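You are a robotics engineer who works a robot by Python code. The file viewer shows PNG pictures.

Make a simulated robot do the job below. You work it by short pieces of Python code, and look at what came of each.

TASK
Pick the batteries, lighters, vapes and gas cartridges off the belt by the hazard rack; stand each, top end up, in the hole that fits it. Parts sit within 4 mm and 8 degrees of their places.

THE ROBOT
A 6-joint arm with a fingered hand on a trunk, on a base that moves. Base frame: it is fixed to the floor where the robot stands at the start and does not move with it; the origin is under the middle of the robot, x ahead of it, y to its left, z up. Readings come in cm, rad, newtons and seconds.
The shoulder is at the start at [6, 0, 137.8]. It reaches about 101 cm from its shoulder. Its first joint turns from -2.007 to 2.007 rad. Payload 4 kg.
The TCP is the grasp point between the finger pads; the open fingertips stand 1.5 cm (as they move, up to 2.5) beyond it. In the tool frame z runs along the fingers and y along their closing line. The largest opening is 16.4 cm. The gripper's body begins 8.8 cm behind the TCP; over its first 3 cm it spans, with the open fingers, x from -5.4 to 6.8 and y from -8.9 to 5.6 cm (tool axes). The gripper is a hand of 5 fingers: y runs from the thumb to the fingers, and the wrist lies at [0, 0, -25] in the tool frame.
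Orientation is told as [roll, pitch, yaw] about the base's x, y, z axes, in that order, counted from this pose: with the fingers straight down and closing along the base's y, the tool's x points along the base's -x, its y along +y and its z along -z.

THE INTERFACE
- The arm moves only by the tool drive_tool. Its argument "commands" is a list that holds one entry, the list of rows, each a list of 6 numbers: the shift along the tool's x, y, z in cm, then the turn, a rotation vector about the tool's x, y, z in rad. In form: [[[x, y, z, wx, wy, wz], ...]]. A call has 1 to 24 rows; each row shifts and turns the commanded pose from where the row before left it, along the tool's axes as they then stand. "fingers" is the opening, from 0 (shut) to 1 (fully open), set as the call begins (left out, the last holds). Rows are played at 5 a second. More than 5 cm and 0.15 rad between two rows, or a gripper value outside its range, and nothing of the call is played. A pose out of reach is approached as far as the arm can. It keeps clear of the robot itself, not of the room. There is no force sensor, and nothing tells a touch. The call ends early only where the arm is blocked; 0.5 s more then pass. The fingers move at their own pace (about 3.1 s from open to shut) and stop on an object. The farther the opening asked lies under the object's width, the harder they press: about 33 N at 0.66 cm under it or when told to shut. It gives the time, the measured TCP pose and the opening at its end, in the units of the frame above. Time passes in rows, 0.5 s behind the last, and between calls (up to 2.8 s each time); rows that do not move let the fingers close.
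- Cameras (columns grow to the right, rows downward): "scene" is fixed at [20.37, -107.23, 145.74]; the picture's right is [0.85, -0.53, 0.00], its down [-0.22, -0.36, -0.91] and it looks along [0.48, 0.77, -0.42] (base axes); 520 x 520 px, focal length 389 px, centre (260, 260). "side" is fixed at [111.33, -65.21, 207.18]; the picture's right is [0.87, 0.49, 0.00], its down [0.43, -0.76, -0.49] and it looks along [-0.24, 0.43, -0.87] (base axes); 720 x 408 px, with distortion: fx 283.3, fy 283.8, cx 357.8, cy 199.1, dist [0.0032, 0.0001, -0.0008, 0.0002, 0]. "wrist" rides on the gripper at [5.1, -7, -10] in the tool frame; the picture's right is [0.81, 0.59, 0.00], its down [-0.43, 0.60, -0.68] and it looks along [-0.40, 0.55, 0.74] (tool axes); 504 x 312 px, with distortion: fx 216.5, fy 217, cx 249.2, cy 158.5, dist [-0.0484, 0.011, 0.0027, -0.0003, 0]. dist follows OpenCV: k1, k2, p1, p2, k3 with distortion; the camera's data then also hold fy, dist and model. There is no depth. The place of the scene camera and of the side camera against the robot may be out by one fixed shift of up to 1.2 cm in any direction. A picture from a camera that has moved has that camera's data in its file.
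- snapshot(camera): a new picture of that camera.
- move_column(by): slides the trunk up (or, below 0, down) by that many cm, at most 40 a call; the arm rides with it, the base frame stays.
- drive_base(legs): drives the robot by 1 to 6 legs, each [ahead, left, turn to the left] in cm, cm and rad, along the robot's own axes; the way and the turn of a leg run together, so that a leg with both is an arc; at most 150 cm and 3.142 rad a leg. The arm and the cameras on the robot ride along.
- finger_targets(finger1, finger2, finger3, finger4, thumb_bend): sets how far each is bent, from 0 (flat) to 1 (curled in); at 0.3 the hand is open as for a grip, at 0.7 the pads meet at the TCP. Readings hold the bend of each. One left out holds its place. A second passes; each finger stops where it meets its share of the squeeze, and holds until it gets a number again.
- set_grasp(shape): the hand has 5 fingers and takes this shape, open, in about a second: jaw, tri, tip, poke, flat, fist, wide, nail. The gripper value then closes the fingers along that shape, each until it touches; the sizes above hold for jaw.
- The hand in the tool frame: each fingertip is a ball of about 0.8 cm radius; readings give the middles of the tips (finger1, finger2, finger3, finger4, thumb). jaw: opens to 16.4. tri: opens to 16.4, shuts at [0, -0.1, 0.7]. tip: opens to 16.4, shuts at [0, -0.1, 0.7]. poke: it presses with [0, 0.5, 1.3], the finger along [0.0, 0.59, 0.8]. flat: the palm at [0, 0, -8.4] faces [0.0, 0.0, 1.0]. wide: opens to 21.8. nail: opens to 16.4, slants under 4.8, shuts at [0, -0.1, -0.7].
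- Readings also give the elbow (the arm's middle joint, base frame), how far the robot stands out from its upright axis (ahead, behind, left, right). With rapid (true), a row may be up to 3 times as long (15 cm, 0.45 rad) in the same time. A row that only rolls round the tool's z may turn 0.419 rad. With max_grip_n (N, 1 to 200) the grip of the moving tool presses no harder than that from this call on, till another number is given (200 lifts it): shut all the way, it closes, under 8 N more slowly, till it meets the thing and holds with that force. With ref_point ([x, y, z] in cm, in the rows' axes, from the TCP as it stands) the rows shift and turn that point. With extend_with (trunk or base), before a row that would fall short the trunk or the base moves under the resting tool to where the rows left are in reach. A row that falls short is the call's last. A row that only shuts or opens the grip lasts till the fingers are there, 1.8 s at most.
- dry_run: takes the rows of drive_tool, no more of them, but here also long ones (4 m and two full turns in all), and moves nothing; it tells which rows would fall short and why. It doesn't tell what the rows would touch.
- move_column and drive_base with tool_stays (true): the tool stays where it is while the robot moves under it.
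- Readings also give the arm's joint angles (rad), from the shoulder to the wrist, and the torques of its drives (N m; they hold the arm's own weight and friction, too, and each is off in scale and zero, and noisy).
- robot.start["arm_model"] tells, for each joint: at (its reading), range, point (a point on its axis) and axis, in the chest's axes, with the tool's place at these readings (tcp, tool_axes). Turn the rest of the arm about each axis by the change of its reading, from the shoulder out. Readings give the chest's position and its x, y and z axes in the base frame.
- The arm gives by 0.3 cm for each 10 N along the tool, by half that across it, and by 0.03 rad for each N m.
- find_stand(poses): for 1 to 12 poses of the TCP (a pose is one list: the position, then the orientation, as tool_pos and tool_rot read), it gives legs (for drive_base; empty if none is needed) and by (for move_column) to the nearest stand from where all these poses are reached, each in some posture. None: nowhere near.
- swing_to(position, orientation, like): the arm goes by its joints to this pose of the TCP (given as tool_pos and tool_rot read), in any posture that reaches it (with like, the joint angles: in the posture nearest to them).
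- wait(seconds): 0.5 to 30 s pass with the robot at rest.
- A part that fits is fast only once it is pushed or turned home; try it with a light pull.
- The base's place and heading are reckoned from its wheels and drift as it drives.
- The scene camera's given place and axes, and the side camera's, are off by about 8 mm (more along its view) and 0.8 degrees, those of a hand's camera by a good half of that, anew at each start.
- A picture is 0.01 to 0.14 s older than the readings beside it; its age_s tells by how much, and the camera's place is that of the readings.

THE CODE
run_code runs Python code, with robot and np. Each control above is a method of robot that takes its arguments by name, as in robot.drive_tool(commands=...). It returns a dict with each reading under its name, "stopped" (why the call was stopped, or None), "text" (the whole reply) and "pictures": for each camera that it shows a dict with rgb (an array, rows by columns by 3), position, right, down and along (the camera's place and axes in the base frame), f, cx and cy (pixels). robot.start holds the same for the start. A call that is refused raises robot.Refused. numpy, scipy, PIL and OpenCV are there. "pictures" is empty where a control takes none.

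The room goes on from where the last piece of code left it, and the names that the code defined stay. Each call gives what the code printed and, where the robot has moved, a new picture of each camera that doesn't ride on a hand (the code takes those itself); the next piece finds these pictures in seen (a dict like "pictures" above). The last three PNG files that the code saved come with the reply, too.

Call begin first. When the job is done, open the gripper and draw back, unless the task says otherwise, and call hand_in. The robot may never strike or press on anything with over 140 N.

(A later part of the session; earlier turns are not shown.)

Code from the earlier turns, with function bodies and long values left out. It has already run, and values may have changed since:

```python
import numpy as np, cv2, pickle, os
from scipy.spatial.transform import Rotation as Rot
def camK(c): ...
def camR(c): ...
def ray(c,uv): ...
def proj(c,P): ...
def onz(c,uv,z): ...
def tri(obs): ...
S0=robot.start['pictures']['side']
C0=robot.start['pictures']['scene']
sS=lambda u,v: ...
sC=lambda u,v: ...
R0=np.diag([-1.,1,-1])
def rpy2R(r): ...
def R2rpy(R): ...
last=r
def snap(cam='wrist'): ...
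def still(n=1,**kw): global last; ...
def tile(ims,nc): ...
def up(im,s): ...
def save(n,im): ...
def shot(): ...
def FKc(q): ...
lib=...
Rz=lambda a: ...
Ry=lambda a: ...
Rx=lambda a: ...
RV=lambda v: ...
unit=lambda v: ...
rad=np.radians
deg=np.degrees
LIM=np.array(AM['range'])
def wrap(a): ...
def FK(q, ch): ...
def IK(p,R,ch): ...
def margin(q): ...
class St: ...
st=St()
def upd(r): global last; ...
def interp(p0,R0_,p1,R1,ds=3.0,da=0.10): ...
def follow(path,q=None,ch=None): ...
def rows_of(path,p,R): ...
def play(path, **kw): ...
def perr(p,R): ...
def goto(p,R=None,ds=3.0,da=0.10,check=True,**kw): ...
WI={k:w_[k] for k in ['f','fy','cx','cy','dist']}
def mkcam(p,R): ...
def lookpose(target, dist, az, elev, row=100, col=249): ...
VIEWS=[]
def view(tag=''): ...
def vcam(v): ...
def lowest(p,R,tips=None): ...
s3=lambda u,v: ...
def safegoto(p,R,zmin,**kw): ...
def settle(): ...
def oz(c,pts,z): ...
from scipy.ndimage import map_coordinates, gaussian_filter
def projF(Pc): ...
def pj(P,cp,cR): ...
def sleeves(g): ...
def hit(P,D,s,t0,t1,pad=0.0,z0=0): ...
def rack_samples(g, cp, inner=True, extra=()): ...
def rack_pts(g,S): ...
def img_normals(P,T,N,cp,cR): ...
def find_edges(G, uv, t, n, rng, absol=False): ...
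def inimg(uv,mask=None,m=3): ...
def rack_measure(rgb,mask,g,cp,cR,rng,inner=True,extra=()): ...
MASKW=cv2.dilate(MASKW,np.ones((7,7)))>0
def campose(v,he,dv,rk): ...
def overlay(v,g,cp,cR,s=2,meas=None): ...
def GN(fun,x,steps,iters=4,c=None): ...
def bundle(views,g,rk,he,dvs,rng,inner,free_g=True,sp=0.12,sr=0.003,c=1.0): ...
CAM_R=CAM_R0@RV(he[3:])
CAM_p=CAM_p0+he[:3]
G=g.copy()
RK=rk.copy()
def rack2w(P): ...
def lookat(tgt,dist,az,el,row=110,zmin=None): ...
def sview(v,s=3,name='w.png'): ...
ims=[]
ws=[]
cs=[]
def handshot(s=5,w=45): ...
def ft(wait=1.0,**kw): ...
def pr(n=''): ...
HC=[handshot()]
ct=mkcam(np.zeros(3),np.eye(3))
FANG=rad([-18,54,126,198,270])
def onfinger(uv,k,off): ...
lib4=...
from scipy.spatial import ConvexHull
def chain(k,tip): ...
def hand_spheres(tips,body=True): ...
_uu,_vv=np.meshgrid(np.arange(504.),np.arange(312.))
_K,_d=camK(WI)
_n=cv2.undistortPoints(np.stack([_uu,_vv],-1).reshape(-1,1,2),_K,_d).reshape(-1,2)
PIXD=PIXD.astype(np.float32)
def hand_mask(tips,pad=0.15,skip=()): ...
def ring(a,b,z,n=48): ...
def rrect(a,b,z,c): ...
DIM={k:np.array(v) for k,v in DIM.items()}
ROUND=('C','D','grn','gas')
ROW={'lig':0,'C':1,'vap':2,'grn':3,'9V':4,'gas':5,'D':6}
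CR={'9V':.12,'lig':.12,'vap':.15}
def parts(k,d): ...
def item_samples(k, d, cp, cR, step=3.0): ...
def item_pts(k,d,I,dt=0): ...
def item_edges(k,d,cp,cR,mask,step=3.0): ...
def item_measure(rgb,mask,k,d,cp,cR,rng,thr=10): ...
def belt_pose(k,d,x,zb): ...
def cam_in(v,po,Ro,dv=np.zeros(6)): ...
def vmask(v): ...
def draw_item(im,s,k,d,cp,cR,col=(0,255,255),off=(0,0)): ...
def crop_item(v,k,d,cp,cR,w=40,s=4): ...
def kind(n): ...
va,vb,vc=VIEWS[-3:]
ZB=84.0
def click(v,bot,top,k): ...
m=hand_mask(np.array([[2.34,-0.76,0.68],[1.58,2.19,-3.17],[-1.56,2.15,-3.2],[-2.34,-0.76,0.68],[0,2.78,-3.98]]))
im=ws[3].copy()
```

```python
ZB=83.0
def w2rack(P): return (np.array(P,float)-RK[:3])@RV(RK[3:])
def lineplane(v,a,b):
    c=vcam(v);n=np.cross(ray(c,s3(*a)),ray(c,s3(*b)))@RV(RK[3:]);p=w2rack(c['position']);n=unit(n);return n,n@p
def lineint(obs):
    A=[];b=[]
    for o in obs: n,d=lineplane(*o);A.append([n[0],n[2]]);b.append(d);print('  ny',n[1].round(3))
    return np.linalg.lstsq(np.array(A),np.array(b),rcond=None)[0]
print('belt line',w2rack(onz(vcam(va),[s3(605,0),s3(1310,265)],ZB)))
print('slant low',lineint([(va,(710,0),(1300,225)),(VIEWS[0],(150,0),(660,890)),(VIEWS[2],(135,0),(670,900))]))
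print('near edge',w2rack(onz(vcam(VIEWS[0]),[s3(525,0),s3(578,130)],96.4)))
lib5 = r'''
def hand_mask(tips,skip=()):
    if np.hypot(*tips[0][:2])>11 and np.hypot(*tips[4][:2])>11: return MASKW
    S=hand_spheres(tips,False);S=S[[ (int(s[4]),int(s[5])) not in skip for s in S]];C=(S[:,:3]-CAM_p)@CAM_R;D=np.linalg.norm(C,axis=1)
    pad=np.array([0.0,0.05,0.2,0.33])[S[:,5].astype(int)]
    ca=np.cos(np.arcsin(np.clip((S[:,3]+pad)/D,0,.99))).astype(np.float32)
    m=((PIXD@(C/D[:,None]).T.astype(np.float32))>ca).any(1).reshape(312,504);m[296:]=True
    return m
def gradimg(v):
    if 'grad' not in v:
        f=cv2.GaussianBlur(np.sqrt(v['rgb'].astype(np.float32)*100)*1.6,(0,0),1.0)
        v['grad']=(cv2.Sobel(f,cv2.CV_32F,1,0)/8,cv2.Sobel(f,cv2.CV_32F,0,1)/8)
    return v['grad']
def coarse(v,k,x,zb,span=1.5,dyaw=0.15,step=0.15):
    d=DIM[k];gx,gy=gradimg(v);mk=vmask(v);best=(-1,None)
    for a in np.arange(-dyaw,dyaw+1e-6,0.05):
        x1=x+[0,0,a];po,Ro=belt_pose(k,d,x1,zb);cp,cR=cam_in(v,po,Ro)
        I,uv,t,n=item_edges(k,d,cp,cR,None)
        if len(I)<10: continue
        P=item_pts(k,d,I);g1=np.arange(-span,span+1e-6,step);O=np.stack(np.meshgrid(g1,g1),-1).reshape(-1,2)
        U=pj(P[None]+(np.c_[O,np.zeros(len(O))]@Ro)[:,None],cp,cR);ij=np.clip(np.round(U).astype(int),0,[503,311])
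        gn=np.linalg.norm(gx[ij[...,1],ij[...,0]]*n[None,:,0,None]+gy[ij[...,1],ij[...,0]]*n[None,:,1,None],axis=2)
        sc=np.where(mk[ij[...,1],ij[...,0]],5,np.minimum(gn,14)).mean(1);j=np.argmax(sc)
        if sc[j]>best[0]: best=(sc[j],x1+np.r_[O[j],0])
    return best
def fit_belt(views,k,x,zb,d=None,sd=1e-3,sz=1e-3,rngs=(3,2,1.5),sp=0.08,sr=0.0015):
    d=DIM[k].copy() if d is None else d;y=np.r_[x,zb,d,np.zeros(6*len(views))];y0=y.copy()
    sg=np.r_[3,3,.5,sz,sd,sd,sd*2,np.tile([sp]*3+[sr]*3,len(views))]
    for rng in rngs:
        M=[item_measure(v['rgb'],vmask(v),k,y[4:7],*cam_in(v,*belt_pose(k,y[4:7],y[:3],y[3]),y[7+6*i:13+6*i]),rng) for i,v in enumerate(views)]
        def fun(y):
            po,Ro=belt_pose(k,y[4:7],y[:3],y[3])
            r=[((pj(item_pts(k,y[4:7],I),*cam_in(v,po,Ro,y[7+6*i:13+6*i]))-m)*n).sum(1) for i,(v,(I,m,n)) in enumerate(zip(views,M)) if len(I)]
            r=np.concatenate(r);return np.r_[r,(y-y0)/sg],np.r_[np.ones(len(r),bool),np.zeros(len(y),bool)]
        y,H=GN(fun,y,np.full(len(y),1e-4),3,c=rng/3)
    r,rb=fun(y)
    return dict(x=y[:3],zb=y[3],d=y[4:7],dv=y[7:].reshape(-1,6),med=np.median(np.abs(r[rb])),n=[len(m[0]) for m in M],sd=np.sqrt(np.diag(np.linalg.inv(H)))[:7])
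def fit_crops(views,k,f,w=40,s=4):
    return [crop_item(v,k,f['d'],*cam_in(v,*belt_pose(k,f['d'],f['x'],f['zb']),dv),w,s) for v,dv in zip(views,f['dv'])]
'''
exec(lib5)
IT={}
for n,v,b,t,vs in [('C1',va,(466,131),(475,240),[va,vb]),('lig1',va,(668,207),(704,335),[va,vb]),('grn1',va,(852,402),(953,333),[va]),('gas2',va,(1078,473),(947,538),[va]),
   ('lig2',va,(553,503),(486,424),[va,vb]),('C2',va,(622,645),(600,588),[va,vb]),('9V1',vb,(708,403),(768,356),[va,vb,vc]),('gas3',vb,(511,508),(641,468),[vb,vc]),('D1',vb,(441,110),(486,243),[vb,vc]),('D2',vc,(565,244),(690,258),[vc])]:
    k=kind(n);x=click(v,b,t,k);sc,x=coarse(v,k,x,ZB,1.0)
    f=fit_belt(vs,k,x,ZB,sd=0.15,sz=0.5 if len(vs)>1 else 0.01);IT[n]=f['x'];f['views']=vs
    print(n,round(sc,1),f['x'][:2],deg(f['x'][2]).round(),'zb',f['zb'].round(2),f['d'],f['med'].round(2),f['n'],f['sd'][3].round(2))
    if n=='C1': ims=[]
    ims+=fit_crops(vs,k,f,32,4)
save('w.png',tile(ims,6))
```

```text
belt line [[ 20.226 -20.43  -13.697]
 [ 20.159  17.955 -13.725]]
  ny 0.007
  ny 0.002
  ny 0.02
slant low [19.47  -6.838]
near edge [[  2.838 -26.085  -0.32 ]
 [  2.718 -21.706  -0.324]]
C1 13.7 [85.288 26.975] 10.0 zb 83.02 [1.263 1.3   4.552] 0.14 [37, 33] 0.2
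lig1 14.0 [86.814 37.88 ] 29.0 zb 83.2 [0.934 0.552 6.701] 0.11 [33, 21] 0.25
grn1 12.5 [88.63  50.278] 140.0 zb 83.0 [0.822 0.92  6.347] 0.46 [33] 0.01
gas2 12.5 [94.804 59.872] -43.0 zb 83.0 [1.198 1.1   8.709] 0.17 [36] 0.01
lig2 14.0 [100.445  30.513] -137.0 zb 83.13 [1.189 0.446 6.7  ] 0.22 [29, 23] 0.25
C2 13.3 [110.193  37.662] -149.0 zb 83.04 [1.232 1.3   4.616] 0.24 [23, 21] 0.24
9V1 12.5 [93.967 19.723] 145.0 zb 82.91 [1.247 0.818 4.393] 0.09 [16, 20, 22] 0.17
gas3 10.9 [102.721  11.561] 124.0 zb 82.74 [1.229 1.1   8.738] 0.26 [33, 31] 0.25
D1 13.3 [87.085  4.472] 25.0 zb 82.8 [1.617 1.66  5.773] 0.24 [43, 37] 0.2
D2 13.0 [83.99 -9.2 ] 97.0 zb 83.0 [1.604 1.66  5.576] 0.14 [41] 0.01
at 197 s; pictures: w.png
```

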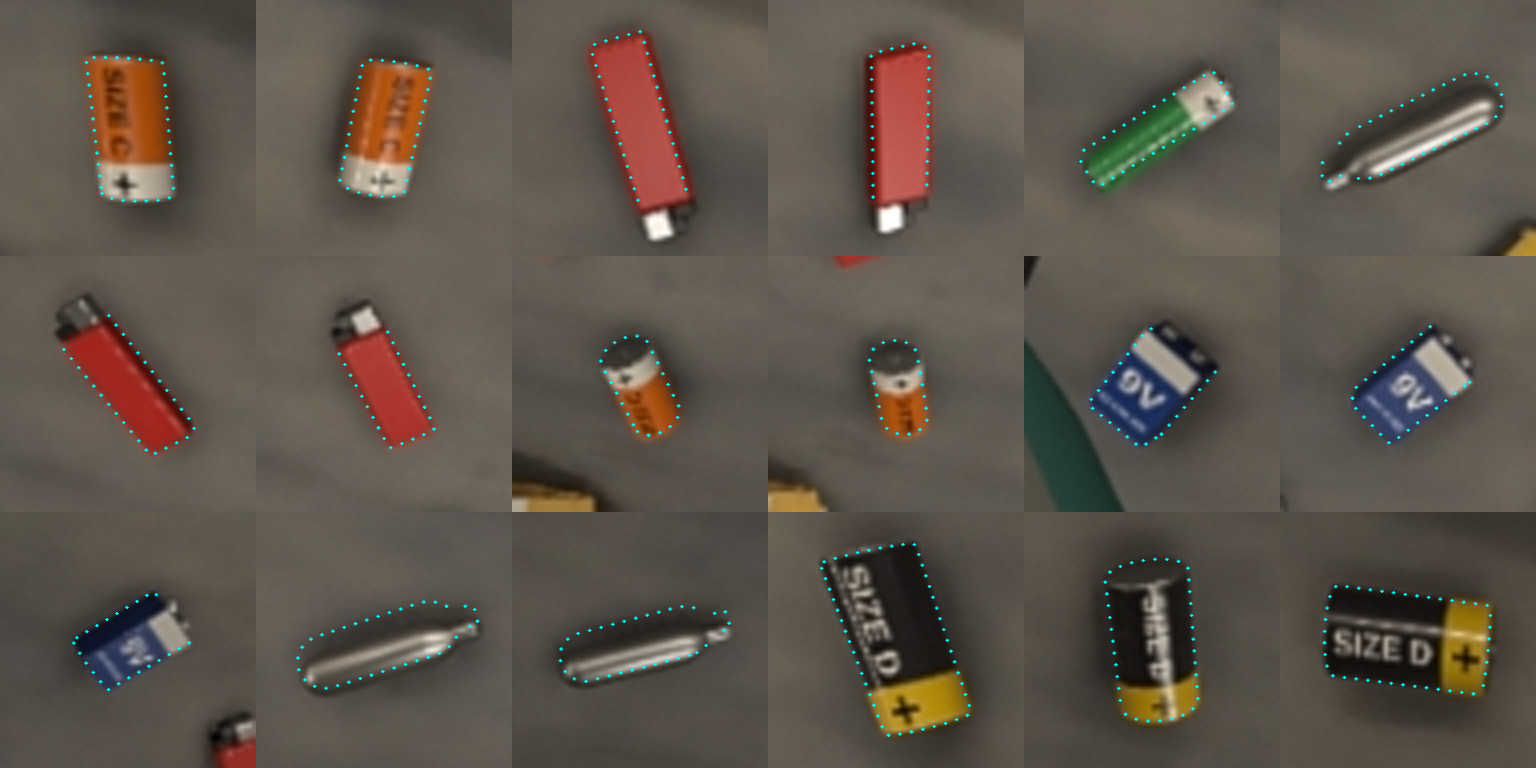

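```python
DIM.update({k:np.array(v) for k,v in {'C':[1.29,1.29,4.65],'D':[1.64,1.64,5.8],'grn':[.91,.91,6.35],'9V':[1.26,.81,4.4],'lig':[1.15,.55,6.7],'vap':[1.85,.85,6.5],'gas':[1.1,1.1,8.8]}.items()})
lib6 = r'''
TOTL={'C':4.9,'D':6.1,'grn':6.5,'9V':4.8,'lig':8.1,'vap':7.8,'gas':8.8}
PLACED={}
def sd_prism(P,s,z0=0):
    kind_,x,y,a,b,h=s[:6]
    if kind_=='c': d=np.hypot(P[:,0]-x,P[:,1]-y)-a
    else:
        q=np.abs(P[:,:2]-[x,y])-[a,b];d=np.linalg.norm(np.maximum(q,0),axis=1)+np.minimum(q.max(1),0)
    dz=np.maximum(P[:,2]-h,z0-P[:,2]);return np.hypot(np.maximum(d,0),np.maximum(dz,0))+np.minimum(np.maximum(d,dz),0)
def hole(k,j): return [s for s in sleeves(G) if s[6]==ROW[k] and s[7]==j][0]
def placed_prisms():
    return [('c' if k in ROUND else 'r',*hole(k,j)[1:3],DIM[k][1] if k not in ROUND else DIM[k][0],DIM[k][0],TOTL[k]) for (k,j) in PLACED]
RAIL=np.array([(2.6,-30),(2.6,-0.2),(8.6,-0.2),(19.8,-6.6),(20.6,-13.7),(20.6,-30)])
def sd_rail(P):
    Q=P[:,[0,2]];d=np.full(len(P),1e9);ins=np.ones(len(P),bool)
    for a,b in zip(RAIL,np.roll(RAIL,-1,0)):
        e=b-a;t=np.clip((Q-a)@e/(e@e),0,1);d=np.minimum(d,np.linalg.norm(Q-a-t[:,None]*e,axis=1));ins&=(e[0]*(Q[:,1]-a[1])-e[1]*(Q[:,0]-a[0]))<0
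    return np.where(ins,-d,d)
TRASH=[((126,22,83),16),((131,58,83),17),((88.5,-22.5,84.5),3.5),((101,74,80),8)]
def env_dist(Pw,skip=None,belt=True):
    P=w2rack(Pw);D={'rail':sd_rail(P),'plate':sd_prism(P,('r',0,0,8.6,21.6,0.3),-9)}
    if belt: D['belt']=np.where(P[:,0]>10,Pw[:,2]-ZB,99)
    if (np.abs(P[:,0])<25).any() and (P[:,2]<25).any():
        D['sleeve']=np.min([sd_prism(P,s) for s in sleeves(G)],0)
        if PLACED: D['placed']=np.min([sd_prism(P,s) for s in placed_prisms()],0)
    D['trash']=np.min([np.linalg.norm(Pw-c,axis=1)-r_ for c,r_ in TRASH],0)
    its=[]
    for n,x in IT.items():
        if n==skip: continue
        k=kind(n);u=np.array([np.cos(x[2]),np.sin(x[2]),0]);c=np.r_[x[:2],ZB+DIM[k][1]];t=np.clip((Pw-c)@u,-DIM[k][2]/2,TOTL[k]-DIM[k][2]/2-.5)
        its.append(np.linalg.norm(Pw-c-t[:,None]*u,axis=1)-DIM[k][0])
    if its: D['item']=np.min(its,0)
    return D
def clearance(poses,tips,skip=None,belt=True,extra=None,qs=None,ch=None):
    S=hand_spheres(tips)[:,:4]
    if extra is not None: S=np.vstack([S,extra])
    Pw=[p+S[:,:3]@R.T for p,R in poses];rr=[S[:,3]]*len(poses)
    if qs is not None:
        for q in qs:
            _,_,e,w=FK(q,st.ch if ch is None else ch);Pw.append(e+(w-e)*np.linspace(0,1,8)[:,None]);rr.append(np.full(8,6.5))
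    Pw=np.vstack(Pw);rr=np.concatenate(rr)
    return {k:round(float((d-rr).min()),2) for k,d in env_dist(Pw,skip,belt).items()}
def tips_for(rr):
    e1=np.array([np.cos(FANG[0]),np.sin(FANG[0]),0]);t=rr*e1+[0,0,.68]
    return np.array([t,[1.58,2.19,-3.17],[-1.56,2.15,-3.2],t*[-1,1,1],[0,2.78,-3.98]])
def bend_for(rr): return float(np.interp(rr,[0.8,2.46,2.85,3.87,4.8,6.0],[0.7,0.62,0.6,0.55,0.5,0.45]))
# grasp: tilt, height of the pinch up the item, pinch offset above the item's middle plane
GR={'C':(32,3.7,0.0),'D':(32,4.6,0.0),'grn':(27,4.9,0.08),'9V':(27,3.6,0.2),'lig':(25,5.3,0.38),'vap':(27,5.2,0.15),'gas':(28,5.3,0.0)}
def rgrip(k): return (DIM[k][0]+0.78)/np.cos(rad(18))
def inhand_nominal(k):
    th,hz,hy=GR[k];s,c=np.sin(rad(th)),np.cos(rad(th));Ri=np.array([[1,0,0],[0,-s,-c],[0,c,-s]]).T
    pin=np.array([0,-rgrip(k)*np.sin(rad(18)),0.68]);return pin-Ri@np.array([0,hy,hz]),Ri
def tool_for(po,Ro,ih):
    R=Ro@ih[1].T;return po-R@ih[0],R
def pick_pose(n,x=None): 
    k=kind(n);return tool_for(*belt_pose(k,DIM[k],IT[n] if x is None else x,ZB),inhand_nominal(k))
def seat_pose(k,j,h=0,spin=0,rk=None):
    rk=RK if rk is None else rk;s=hole(k,j);Rr=RV(rk[3:])
    return Rr@np.array([s[1],s[2],h])+rk[:3],Rr@Rz(np.pi/2+spin)
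def score(q):
    m=np.minimum(q-LIM[:,0],LIM[:,1]-q)
    return min(m[0]/2,m[1]/2,(q[3]-0.6),(LIM[3,1]-q[3]),m[4]/1.5,m[5]*1.5,m[6]/1.5,(abs(q[5])-0.15))
def stands(poses,xs=np.arange(0,37,4.),ys=np.arange(-90,91,5.),zs=(128,137,144),near=None,sign=None,top=5,cap=0.35):
    out=[];near=st.ch if near is None else near
    for x in xs:
        for y in ys:
            for z in zs:
                ch=np.array([x,y,z,0.]);sols=[IK(p,R,ch) for p,R in poses]
                if not all(sols): continue
                for b in (0,1):
                    if sign is not None and b!=sign: continue
                    sc=min(score(s[b]) for s in sols)
                    if sc>0.03: out.append((min(sc,cap)-0.001*np.linalg.norm(ch[:3]-near[:3]),sc,ch,b,sols[0][b]))
    out.sort(key=lambda a:-a[0]);return out[:top]
'''
exec(lib6)
PP=[tool_for(*seat_pose(k,j,h),inhand_nominal(k)) for k,j,h in [('lig',0,0),('lig',2,8),('D',0,8),('D',2,0)]]
for sgn in (0,1):
    for s in stands(PP,xs=np.arange(-16,37,4.),ys=np.arange(-20,121,5.),sign=sgn,top=4,cap=1): print(np.round(s[1],2),s[2:],)
for k in GR:
    print(k,clearance([tool_for(*seat_pose(k,2 if k!='vap' else 1,0),inhand_nominal(k))],tips_for(rgrip(k)+.4)))
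for n in IT:
    k=kind(n);print(n,clearance([pick_pose(n)],tips_for(rgrip(k)+.7),skip=n))
    for sgn in (0,1):
        for s in stands([pick_pose(n)],sign=sgn,top=1): print('    ',np.round(s[1],2),s[2:],)
```

```text
0.08 (array([ 24.,  15., 144.,   0.]), 0, array([-1.697,  1.233,  0.   ,  2.322, -1.608,  1.106, -2.682]))
0.15 (array([-16.,  90., 128.,   0.]), 0, array([ 0.96 ,  1.137,  0.   ,  1.221,  1.694,  0.813, -2.257]))
0.16 (array([  8., 105., 128.,   0.]), 0, array([ 1.379,  1.273,  0.   ,  0.945,  1.333,  1.136, -2.112]))
0.15 (array([ -8.,  95., 128.,   0.]), 0, array([ 1.105,  1.142,  0.   ,  1.21 ,  1.581,  0.915, -2.241]))
0.51 (array([-16.,  65., 144.,   0.]), 1, array([ 0.648,  1.229,  0.   ,  1.705, -0.681, -0.967,  0.145]))
0.5 (array([-16.,  60., 144.,   0.]), 1, array([ 0.557,  1.207,  0.   ,  1.794, -0.557, -1.013,  0.082]))
0.49 (array([-16.,  55., 144.,   0.]), 1, array([ 0.455,  1.193,  0.   ,  1.866, -0.433, -1.058,  0.039]))
0.49 (array([-16.,  70., 144.,   0.]), 1, array([ 0.728,  1.259,  0.   ,  1.598, -0.806, -0.923,  0.227]))
C {'rail': 2.95, 'plate': 1.22, 'belt': 93.0, 'sleeve': -0.4, 'trash': 44.59, 'item': 25.91}
D {'rail': 3.85, 'plate': 2.41, 'belt': 93.0, 'sleeve': 0.61, 'trash': 34.62, 'item': 31.29}
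grn {'rail': 4.05, 'plate': 1.14, 'belt': 93.0, 'sleeve': -0.6, 'trash': 39.39, 'item': 28.29}
9V {'rail': 2.76, 'plate': -0.06, 'belt': 93.0, 'sleeve': -1.49, 'trash': 36.6, 'item': 27.76}
lig {'rail': 4.41, 'plate': 1.14, 'belt': 93.0, 'sleeve': -0.75, 'trash': 48.94, 'item': 26.69}
vap {'rail': 4.44, 'plate': 2.22, 'belt': 93.0, 'sleeve': 1.15, 'trash': 43.97, 'item': 29.87}
gas {'rail': 4.48, 'plate': 1.83, 'belt': 93.0, 'sleeve': -0.26, 'trash': 35.77, 'item': 29.75}
C1 {'rail': 8.73, 'plate': 18.99, 'belt': 0.44, 'trash': 12.89, 'item': 1.74}
     0.43 (array([ 36.,  15., 137.,   0.]), 0, array([-0.243,  1.444,  0.   ,  1.13 ,  0.044,  1.125,  0.044]))
     0.06 (array([ 36.,  65., 128.,   0.]), 1, array([ 0.542,  1.429,  0.   ,  0.856,  2.776, -1.316,  2.606]))
lig1 {'rail': 8.67, 'plate': 17.21, 'belt': 0.17, 'trash': 15.91, 'item': 1.54}
     0.39 (array([ 32.,  25., 137.,   0.]), 0, array([-0.31 ,  1.486,  0.   ,  0.987, -0.094,  1.1  , -0.139]))
     0.1 (array([ 36.,  70., 137.,   0.]), 1, array([ 0.425,  1.446,  0.   ,  1.077,  2.706, -0.936,  2.524]))
grn1 {'rail': -0.01, 'plate': 9.7, 'belt': 0.24, 'sleeve': 9.94, 'trash': 13.62, 'item': 5.19}
     0.47 (array([ 24.,  20., 137.,   0.]), 0, array([-0.684,  1.455,  0.   ,  1.067, -0.782,  0.685, -1.121]))
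     0.38 (array([ 28.,  20., 137.,   0.]), 1, array([-0.726,  1.389,  0.   ,  1.226,  2.288, -0.639,  2.156]))
gas2 {'rail': 14.37, 'plate': 26.13, 'belt': 0.35, 'trash': 4.25, 'item': 5.3}
     0.44 (array([ 36.,  30., 128.,   0.]), 0, array([-0.319,  1.33 ,  0.   ,  1.04 ,  0.485,  1.077,  0.764]))
     0.15 (array([ 36.,  20., 128.,   0.]), 1, array([-0.455,  1.465,  0.   ,  0.76 , -2.644, -1.158, -2.201]))
lig2 {'rail': 12.8, 'plate': 23.62, 'belt': 0.17, 'trash': 7.54, 'item': 0.34}
     0.37 (array([ 20.,  25., 128.,   0.]), 0, array([0.055, 1.283, 0.   , 1.126, 0.665, 0.516, 1.788]))
     0.35 (array([ 24.,  35., 137.,   0.]), 1, array([ 0.22 ,  1.45 ,  0.   ,  1.068, -2.337, -0.504, -1.661]))
C2 {'rail': 20.29, 'plate': 27.5, 'belt': 0.44, 'trash': 1.83, 'item': 0.93}
     0.39 (array([ 28.,  50., 128.,   0.]), 0, array([0.311, 1.347, 0.   , 1.029, 0.87 , 0.545, 1.587]))
     0.39 (array([ 28.,  50., 128.,   0.]), 1, array([ 0.311,  1.347,  0.   ,  1.029, -2.271, -0.545, -1.555]))
9V1 {'rail': 6.48, 'plate': 14.94, 'belt': 0.26, 'trash': 13.88, 'item': -0.34}
     0.36 (array([ 16.,  10., 128.,   0.]), 0, array([-0.28 ,  1.253,  0.   ,  1.204, -0.8  ,  0.512, -1.581]))
     0.34 (array([ 16.,  10., 137.,   0.]), 1, array([-0.28 ,  1.487,  0.   ,  0.995,  2.307, -0.494,  1.6  ]))
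gas3 {'rail': 17.05, 'plate': 27.14, 'belt': 0.35, 'trash': 4.44, 'item': 0.54}
     0.41 (array([ 28.,  15., 137.,   0.]), 0, array([-0.125,  1.449,  0.   ,  1.087, -0.908,  0.559, -1.271]))
     0.41 (array([ 28.,  15., 137.,   0.]), 1, array([-0.125,  1.449,  0.   ,  1.087,  2.234, -0.559,  1.871]))
D1 {'rail': 10.4, 'plate': 27.99, 'belt': 0.73, 'trash': 13.25, 'item': 3.65}
     0.53 (array([ 36.,  15., 137.,   0.]), 0, array([ 0.061,  1.419,  0.   ,  1.178, -0.298,  1.064, -0.291]))
     0.13 (array([ 36.,  45., 128.,   0.]), 1, array([ 0.514,  1.417,  0.   ,  0.872,  2.664, -1.236,  2.431]))
D2 {'rail': 2.23, 'plate': 25.36, 'belt': 0.73, 'sleeve': 27.76, 'trash': 10.94, 'item': -0.03}
     0.45 (array([ 20.,  15., 137.,   0.]), 0, array([ 0.148,  1.363,  0.   ,  1.321, -1.123,  0.601, -0.85 ]))
     0.45 (array([ 20.,  15., 137.,   0.]), 1, array([ 0.148,  1.363,  0.   ,  1.321,  2.018, -0.601,  2.292]))
at 197 s; pictures: none, as the robot has not moved
```

```python
for i in range(4):
    t0=last['t'];r=upd(robot.drive_base(legs=[[3,0,0]]));print(round(r['t']-t0,2),st.base,r['stopped'])
    if r['stopped']: break
print(r['text'])
```

```text
1.4 [23.23  15.32   0.006] None
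1.3 [26.17  14.93   0.003] None
1.4 [28.91  15.02   0.008] None
1.4 [32.27  14.99   0.002] None
t: 202.6
tool_pos: [63.89, -38.4, 125.96]
tool_rot: [-0.002, -0.004, -2.131]
gripper_width: 5.6
shape: fingers
bend: [0.55, 0.75, 0.76, 0.55, 1.0]
fingertips: [[3.66, -1.17, 0.71], [1.58, 2.19, -3.14], [-1.54, 2.08, -3.24], [-3.7, -1.23, 0.53], [0.02, 2.78, -3.98]]
joint angles: [1.127, 0.538, 0.0, 1.508, -0.003, 1.093, -0.564]
joint torques: [0.1, -19.99, 0.13, -9.58, 0.04, 0.36, 0.19]
elbow: [47.28, -4.36, 166.24]
trunk travel left (down, up): [-90.6, 8.4]
robot x, y, heading: [32.27, 14.99, 0.002]
stands out: [40.3, 35.1, 30.9, 62.1]
chest position: [32.41, 14.94, 137.83]
chest axes: [[1.0, 0.0025, -0.0011], [-0.0025, 1.0, 0.0011], [0.0011, -0.0011, 1.0]]
at 203 s; pictures: scene, side
```

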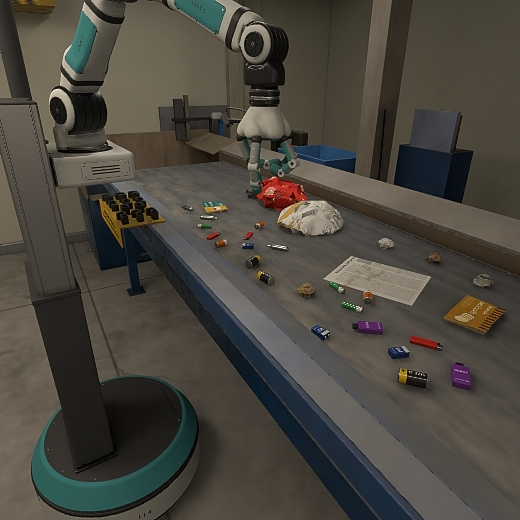

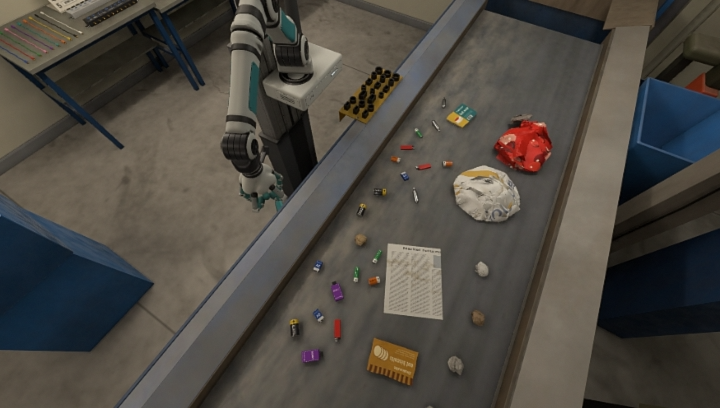

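```python
lib7 = r'''
def jpath(q0,q1,ch=None,ds=3.5,da=0.11,dq=0.11):
    ch=st.ch if ch is None else ch
    T=np.linspace(0,1,201);Q=[q0+(q1-q0)*t for t in T];F=[FK(q,ch)[:2] for q in Q]
    c=np.r_[0,np.cumsum([max(np.linalg.norm(F[i+1][0]-F[i][0])/ds,np.linalg.norm(Rot.from_matrix(F[i][1].T@F[i+1][1]).as_rotvec())/da,np.abs(Q[i+1]-Q[i]).max()/dq) for i in range(200)])]
    n=max(1,int(np.ceil(c[-1])));ts=np.interp(np.linspace(0,c[-1],n+1)[1:],c,T)
    qs=[q0+(q1-q0)*t for t in ts];return [FK(q,ch)[:2] for q in qs],qs
def qnow():
    s=IK(st.p,st.R,st.ch)
    if abs(st.q[5])<0.1 or not s: return st.q.copy()
    return min(s,key=lambda a:np.abs(a-st.q).sum())
HELD=None
def held_spheres():
    if HELD is None: return None
    k,(po,Ro)=HELD['k'],HELD['ih'];r_=DIM[k][0]
    return np.array([np.r_[po+Ro[:,2]*z,r_] for z in np.linspace(r_*.5,TOTL[k]-r_*.5,5)])
def jmove(q1,minclear=3.0,**kw):
    q0=qnow();path,qs=jpath(q0,q1,**kw);e0=st.p-FK(q0,st.ch)[0];n=len(path)
    path=[(p+e0*(1-(i+1)/n),R) for i,(p,R) in enumerate(path)]
    cl=clearance(path,st.tips,extra=held_spheres(),qs=qs)
    if min(cl.values())<minclear: raise RuntimeError('too close %s'%cl)
    play(path)
    if np.abs(st.q-q1).max()>0.15: print('joints differ',st.q,q1)
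    return cl
def cmove(p,R=None,minclear=0.0,skip=None,belt=True,held=True,**kw):
    p=np.array(p,float);R=st.R if R is None else R
    path=interp(st.p,st.R,p,R,1.5,0.08);cl=clearance(path,st.tips,skip=skip,belt=belt,extra=held_spheres() if held else None)
    if min(cl.values())<minclear: raise RuntimeError('too close %s'%cl)
    goto(p,R,**kw);return cl
def feat(v):
    if 'feat' not in v:
        f=np.sqrt(v['rgb'].astype(np.float32)*100)*1.6;L=f@np.array([.35,.5,.15],np.float32)
        v['feat']=np.stack([L*1.5,(f[...,0]-f[...,1])*1.5,(f[...,2]-f[...,1])*1.5],-1)
    return v['feat']
def find_outer(F,uv,t,n,rng,frac=0.5,thr=12):
    s=np.arange(-rng-1.25,rng+1.26,0.25);pr=0
    for o in(-1,0,1):
        X=uv[:,None,:]+s[None,:,None]*n[:,None,:]+o*t[:,None,:]
        pr=pr+np.stack([map_coordinates(F[...,c],[X[...,1],X[...,0]],order=1,mode='nearest') for c in range(3)],-1)/3
    d=np.linalg.norm(pr[:,6:]-pr[:,:-6],axis=2);sc=s[3:-3]
    pk=(d[:,1:-1]>=d[:,2:])&(d[:,1:-1]>d[:,:-2])&(d[:,1:-1]>np.maximum(thr,frac*d.max(1))[:,None])
    ok=pk.any(1);k=pk.shape[1]-np.argmax(pk[:,::-1],1);I=np.arange(len(k))
    a,b,c=d[I,k-1],d[I,k],d[I,k+1];den=np.minimum(a-2*b+c,-1e-6);e=sc[k]+np.clip(.5*(a-c)/den,-1,1)*.25
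    return uv+e[:,None]*n,ok
def item_measure(v,mask,k,d,cp,cR,rng):
    I,uv,t,n=item_edges(k,d,cp,cR,mask)
    if len(I)==0: return I,uv,n
    m,ok=find_outer(feat(v),uv,t,n,rng,0.3 if k=='gas' else 0.45)
    return I[ok],m[ok],n[ok]
'''
exec(lib7)
lib5=lib5.replace("item_measure(v['rgb'],","item_measure(v,");exec(lib5)
n='C1';k=kind(n);p,R=pick_pose(n)
print(jmove(IK(p+[0,0,30],R,st.ch)[0]))
print(cmove(p+[0,0,14],R,1));settle();v1=view(n)
sc,x=coarse(v1,k,IT[n],ZB);f=fit_belt([v1],k,x,ZB);print(sc,x,f);IT[n]=f['x']
p,R=pick_pose(n);print(cmove(p+[0,0,6],R,1));settle();v2=view(n)
f=fit_belt([v1,v2],k,IT[n],ZB,sd=0.1,sz=0.3);print(f)
save('w.png',tile([up(v1['rgb'],1.5),up(v2['rgb'],1.5)],2));save('c.png',tile(fit_crops([v1,v2],k,f,60,5),2))
```

```text
{'rail': 25.28, 'plate': 26.58, 'belt': 30.44, 'sleeve': 26.48, 'trash': 26.89, 'item': 28.32}
{'rail': 12.17, 'plate': 20.31, 'belt': 14.44, 'trash': 17.3, 'item': 12.56}
11.20394900283575 [85.288 26.825  0.169] {'x': array([85.328, 26.86 ,  0.17 ]), 'zb': np.float64(83.00000059947767), 'd': array([1.29, 1.29, 4.65]), 'dv': array([[-0.   , -0.   , -0.004,  0.   ,  0.   , -0.   ]]), 'med': np.float64(0.06364329773327632), 'n': [29], 'sd': array([0.089, 0.091, 0.022, 0.001, 0.001, 0.001, 0.002])}
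{'rail': 9.1, 'plate': 20.06, 'belt': 6.44, 'trash': 14.26, 'item': 5.09}
{'x': array([85.327, 26.866,  0.17 ]), 'zb': np.float64(83.00652416664133), 'd': array([1.295, 1.29 , 4.661]), 'dv': array([[ 0., -0., -0., -0.,  0.,  0.],
       [ 0.,  0.,  0.,  0.,  0.,  0.]]), 'med': np.float64(0.06739399330368209), 'n': [29, 0], 'sd': array([0.089, 0.122, 0.023, 0.289, 0.054, 0.1  , 0.081])}
at 212 s; pictures: scene, side, w.png, c.png
```

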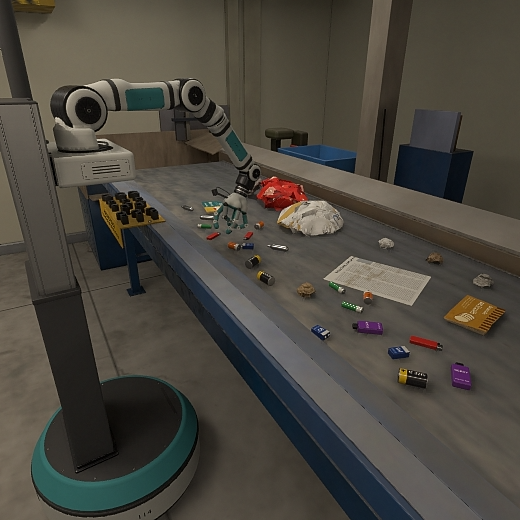

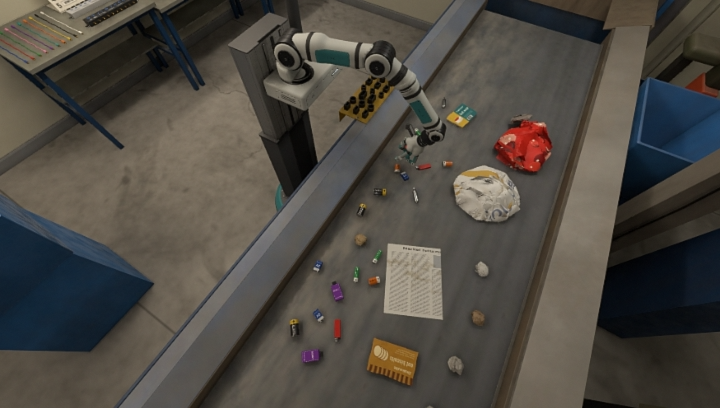

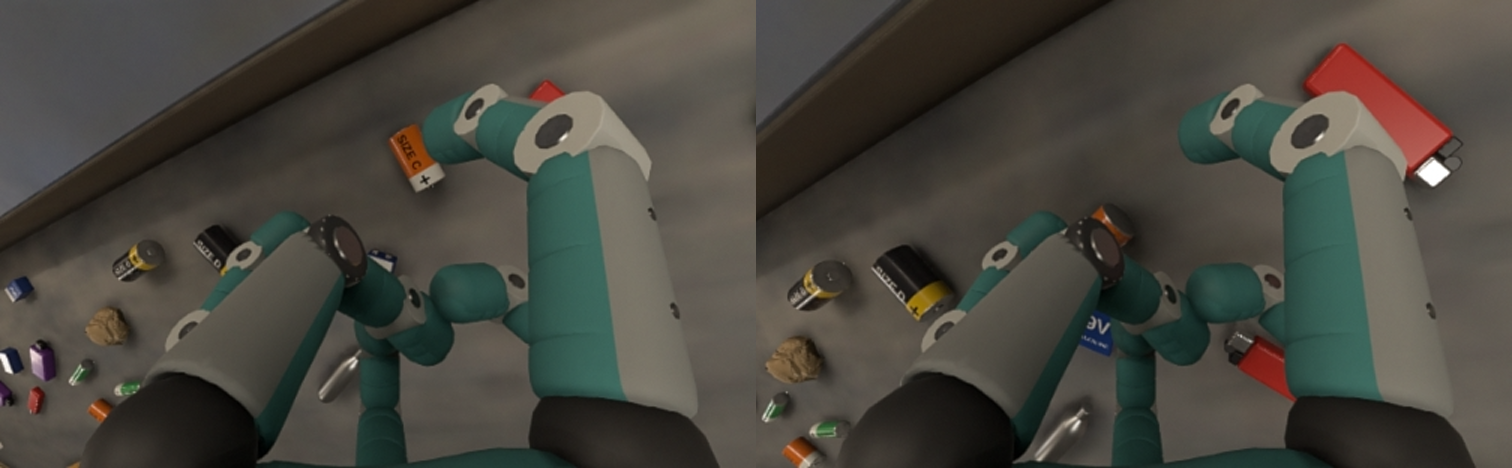

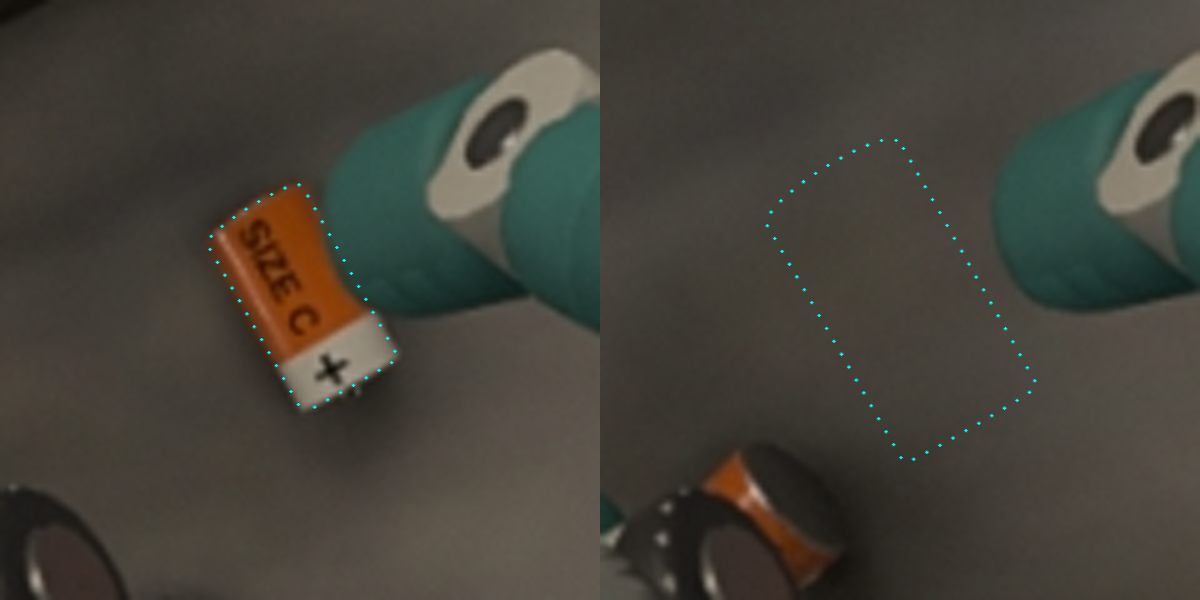

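```python
print(v1['p'],v2['p'],p,v1['ch'],v2['ch'],v1['q'],v2['q']);print(last['text'])
a=seen['side']['rgb'];a2=seen['scene']['rgb']
cmove(st.p+[0,0,12],minclear=1);settle();v3=view();upd(robot.wait(seconds=2));v4=view()
b=snap('side')['rgb'];b2=snap('scene')['rgb']
save('w.png',tile([up(v3['rgb'],1.5),up(v4['rgb'],1.5)],2))
save('c.png',tile([up(i[120:220,360:460],5) for i in (S0['rgb'],a,b)]+[up(i[200:300,190:290],5) for i in (C0['rgb'],a2,b2)],3))
```

```text
[87.5  27.47 98.53] [87.53 27.07 90.46] [87.601 27.25  84.51 ] [ 32.61   15.31  137.87    0.002] [ 32.61   15.3   137.87    0.002] [-0.223  1.182  0.     1.239  0.035  1.281  0.037] [-0.218  1.377  0.     1.086  0.031  1.239  0.031]
t: 211.9
tool_pos: [87.53, 27.07, 90.46]
tool_rot: [-0.561, 0.002, -1.402]
gripper_width: 5.63
shape: fingers
bend: [0.55, 0.75, 0.76, 0.55, 1.0]
fingertips: [[3.66, -1.17, 0.71], [1.58, 2.19, -3.14], [-1.54, 2.08, -3.24], [-3.7, -1.23, 0.53], [0.02, 2.78, -3.98]]
joint angles: [-0.218, 1.377, 0.0, 1.086, 0.031, 1.239, 0.031]
joint torques: [-0.38, -25.56, 0.39, -6.12, 0.16, 0.94, 0.16]
elbow: [72.7, 22.82, 141.06]
trunk travel left (down, up): [-90.6, 8.4]
robot x, y, heading: [32.27, 14.98, 0.002]
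stands out: [74.5, 35.1, 30.9, 31.0]
chest position: [32.61, 15.3, 137.87]
chest axes: [[1.0, 0.0025, -0.0022], [-0.0025, 1.0, -0.0014], [0.0022, 0.0014, 1.0]]
Traceback (most recent call last):
  File "code26", line 4, in <module>
    cmove(st.p+[0,0,12],minclear=1);settle();v3=view();upd(robot.wait(seconds=2));v4=view()
    ~~~~~^^^^^^^^^^^^^^^^^^^^^^^^^^
ValueError: Expected float, 1D array, or 2D array for parameter `angles` corresponding to `seq`, got shape (520, 520, 3).
at 212 s; pictures: none, as the robot has not moved
```

```python
im_a=a;im_a2=a2
_st=st
lib=lib.replace('a1=np.arctan2(*E_);a2=np.arctan2(*F_)','A1_=np.arctan2(*E_);A2_=np.arctan2(*F_)').replace('g+a1-a2','g+A1_-A2_').replace('np.cos(g))-a1','np.cos(g))-A1_').replace('L1','LL1_').replace('L2','LL2_')
exec(lib);upd(last)
cmove(st.p+[0,0,12],minclear=1);settle();v3=view();upd(robot.wait(seconds=2));v4=view()
im_b=snap('side')['rgb'];im_b2=snap('scene')['rgb']
save('w.png',tile([up(v3['rgb'],1.5),up(v4['rgb'],1.5)],2))
save('c.png',tile([up(i[120:220,360:460],5) for i in (S0['rgb'],im_a,im_b)]+[up(i[200:300,190:290],5) for i in (C0['rgb'],im_a2,im_b2)],3))
```

```text
at 216 s; pictures: scene, side, w.png, c.png
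```

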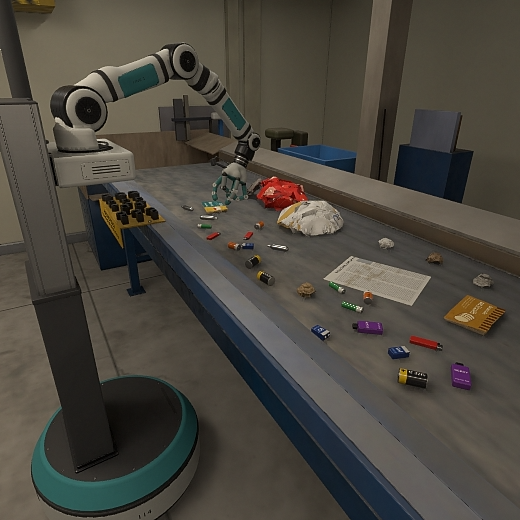

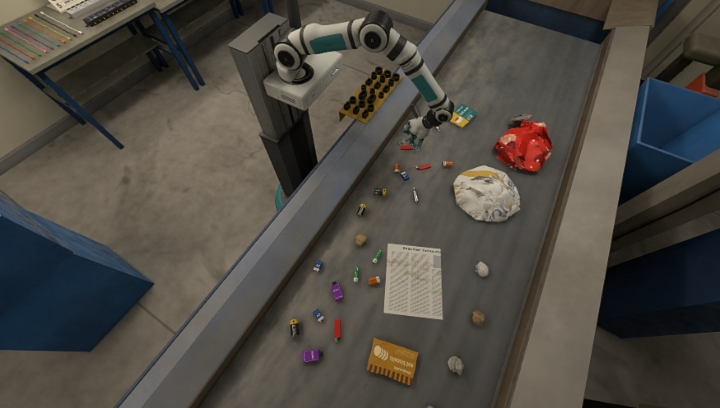

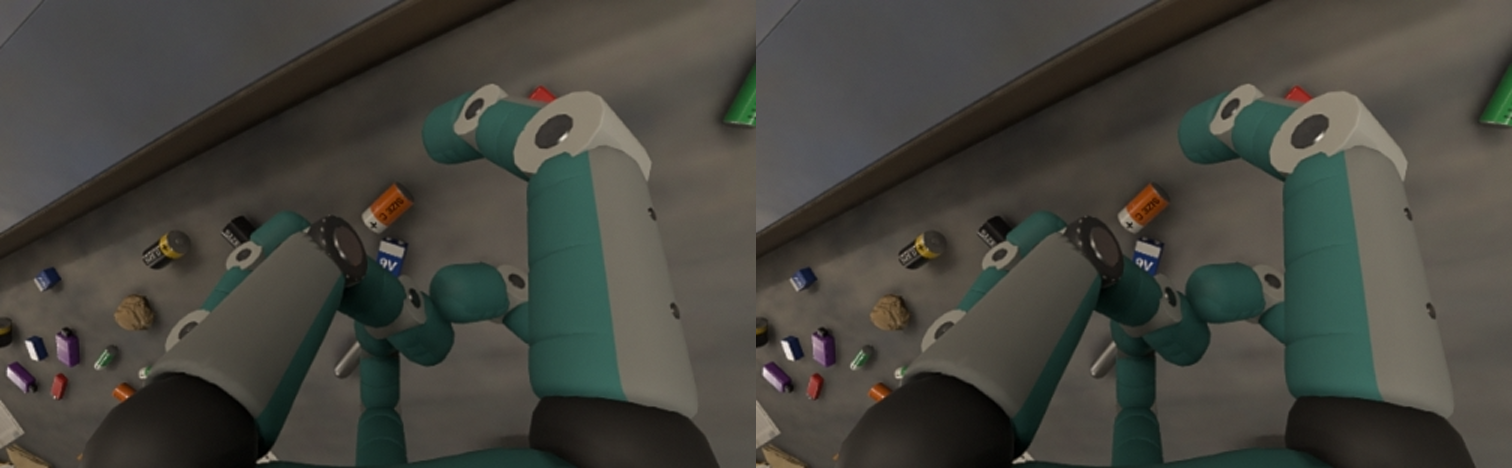

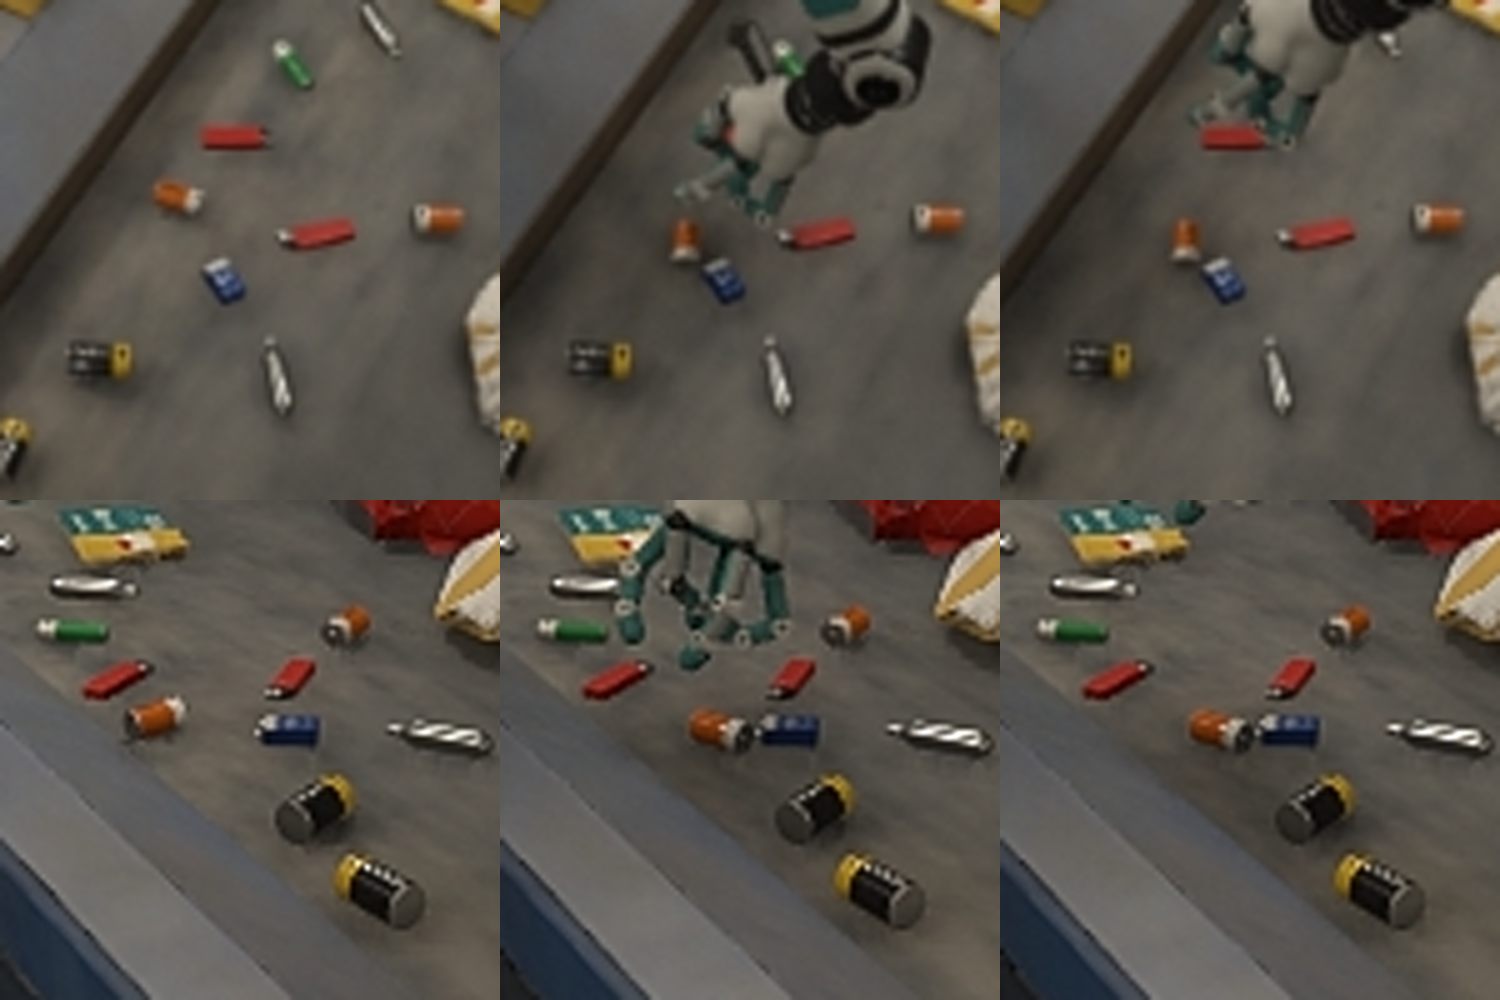

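```python
s15=lambda u,v:((u+.5)/1.5-.5,(v+.5)/1.5-.5)
def click15(v,bot,top,k): return click(v,(bot[0]*2+.5,bot[1]*2+.5),(top[0]*2+.5,top[1]*2+.5),k)
x=click15(v3,(400,192),(374,224),'C');sc,x=coarse(v3,'C',x,ZB,dyaw=.3);f=fit_belt([v3],'C',x,ZB);IT['C1']=f['x'];print(sc,f['x'],deg(f['x'][2]),f['med'],f['n'])
save('c.png',tile(fit_crops([v3],'C',f,40,6),1))
for n in ['C1','9V1','D1','C2']:
    k=kind(n);print(n,clearance([pick_pose(n)],tips_for(rgrip(k)+.7),skip=n),[ (round(score(q),2),q) for q in IK(*pick_pose(n),st.ch)])
```

```text
13.240994819754953 [88.723 21.75  -1.187] -68.0293712606942 0.19354743935675414 [33]
C1 {'rail': 8.26, 'plate': 23.28, 'belt': 0.44, 'trash': 13.49, 'item': -1.01} [(np.float64(0.66), array([0.143, 1.393, 0.   , 1.293, 0.644, 0.87 , 0.522])), (np.float64(0.24), array([ 0.143,  1.393,  0.   ,  1.293, -2.498, -0.87 , -2.62 ]))]
9V1 {'rail': 6.48, 'plate': 14.94, 'belt': 0.26, 'trash': 13.88, 'item': -0.57} [(np.float64(0.23), array([-0.266,  1.242,  0.   ,  1.712, -1.903,  0.377, -0.398])), (np.float64(0.17), array([-0.266,  1.242,  0.   ,  1.712,  1.238, -0.377,  2.744]))]
D1 {'rail': 10.4, 'plate': 27.99, 'belt': 0.73, 'trash': 13.25, 'item': 3.65} [(np.float64(0.36), array([ 0.065,  1.526,  0.   ,  0.957, -0.283,  1.173, -0.328])), (np.float64(0.0), array([ 0.065,  1.526,  0.   ,  0.957,  2.859, -1.173,  2.813]))]
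C2 {'rail': 20.29, 'plate': 27.5, 'belt': 0.44, 'trash': 1.83, 'item': 0.93} [(np.float64(0.0), array([-0.24 ,  1.459,  0.   ,  1.126,  1.458,  0.153,  1.437])), (np.float64(0.0), array([-0.24 ,  1.459,  0.   ,  1.126, -1.684, -0.153, -1.704]))]
at 216 s; pictures: c.png
```

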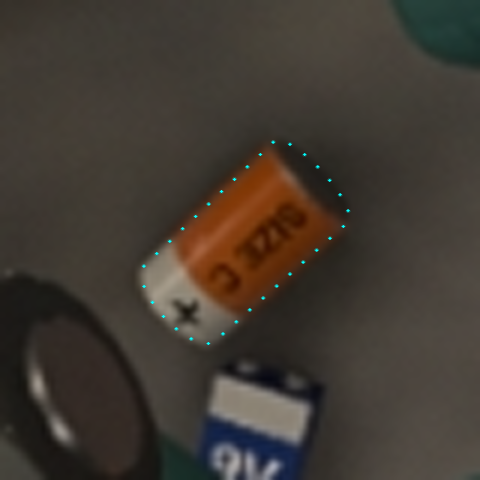

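```python
lib8 = r'''
def setpinch(rr,wait=0.6):
    b=bend_for(rr);return ft(wait=wait,finger1=b,finger4=b)
def approach(n,hs=(14,6,2.5),span=1.5,sd=1e-3,VS=None):
    k=kind(n);VS=[] if VS is None else VS
    for i,h in enumerate(hs):
        p,R=pick_pose(n);cmove(p+[0,0,h],R,min(h-1.5,0.5),skip=n);settle();v=view(n)
        if not VS:
            sc,x=coarse(v,k,IT[n],ZB,span)
            if sc<9.5: VS.append(v);save('w.png',up(v['rgb'],2));raise RuntimeError('coarse weak %.1f'%sc)
            IT[n]=x
        VS.append(v);f1=fit_belt([v],k,IT[n],ZB)
        if f1['n'][0]<15 or f1['med']>0.45: save('w.png',up(v['rgb'],2));raise RuntimeError('item not where expected %s'%f1)
        f=fit_belt(VS,k,f1['x'],ZB,sd=sd,sz=0.15);IT[n]=f['x']
        print(' h',h,'x',f['x'][:2],deg(f['x'][2]).round(1),'zb',f['zb'].round(2),'d',f['d'],'med',f['med'].round(2),f['n'],'dv',f['dv'][-1][:3])
    save('c.png',tile(fit_crops(VS[-3:],k,f,70,3),3));save('w.png',up(VS[-1]['rgb'],2))
    return f,VS
'''
exec(lib8)
n='D1';p,R=pick_pose(n);setpinch(rgrip('D')+1.0);pr()
print(cmove(p+[0,0,18],R,2))
f,VS=approach(n,sd=0.05)
```

```text
217.0 fingers [0.56, 0.75, 0.76, 0.56, 0.98] [[3.46, -1.16, 0.58], [1.58, 2.19, -3.14], [-1.54, 2.08, -3.24], [-3.48, -1.14, 0.62], [0.02, 2.78, -3.98]]
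{'rail': 15.22, 'plate': 21.3, 'belt': 18.27, 'trash': 18.73, 'item': 15.66}
 h 14 x [87.182  4.435] 25.1 zb 82.97 d [1.618 1.64  5.755] med 0.18 [37] dv [-0.     0.     0.009]
 h 6 x [87.236  4.454] 24.9 zb 82.95 d [1.613 1.64  5.752] med 0.2 [37, 62] dv [-0.04  -0.022  0.01 ]
 h 2.5 x [87.212  4.453] 25.0 zb 82.97 d [1.62  1.64  5.746] med 0.22 [37, 62, 81] dv [ 0.04   0.018 -0.02 ]
at 223 s; pictures: scene, side, c.png, w.png
```

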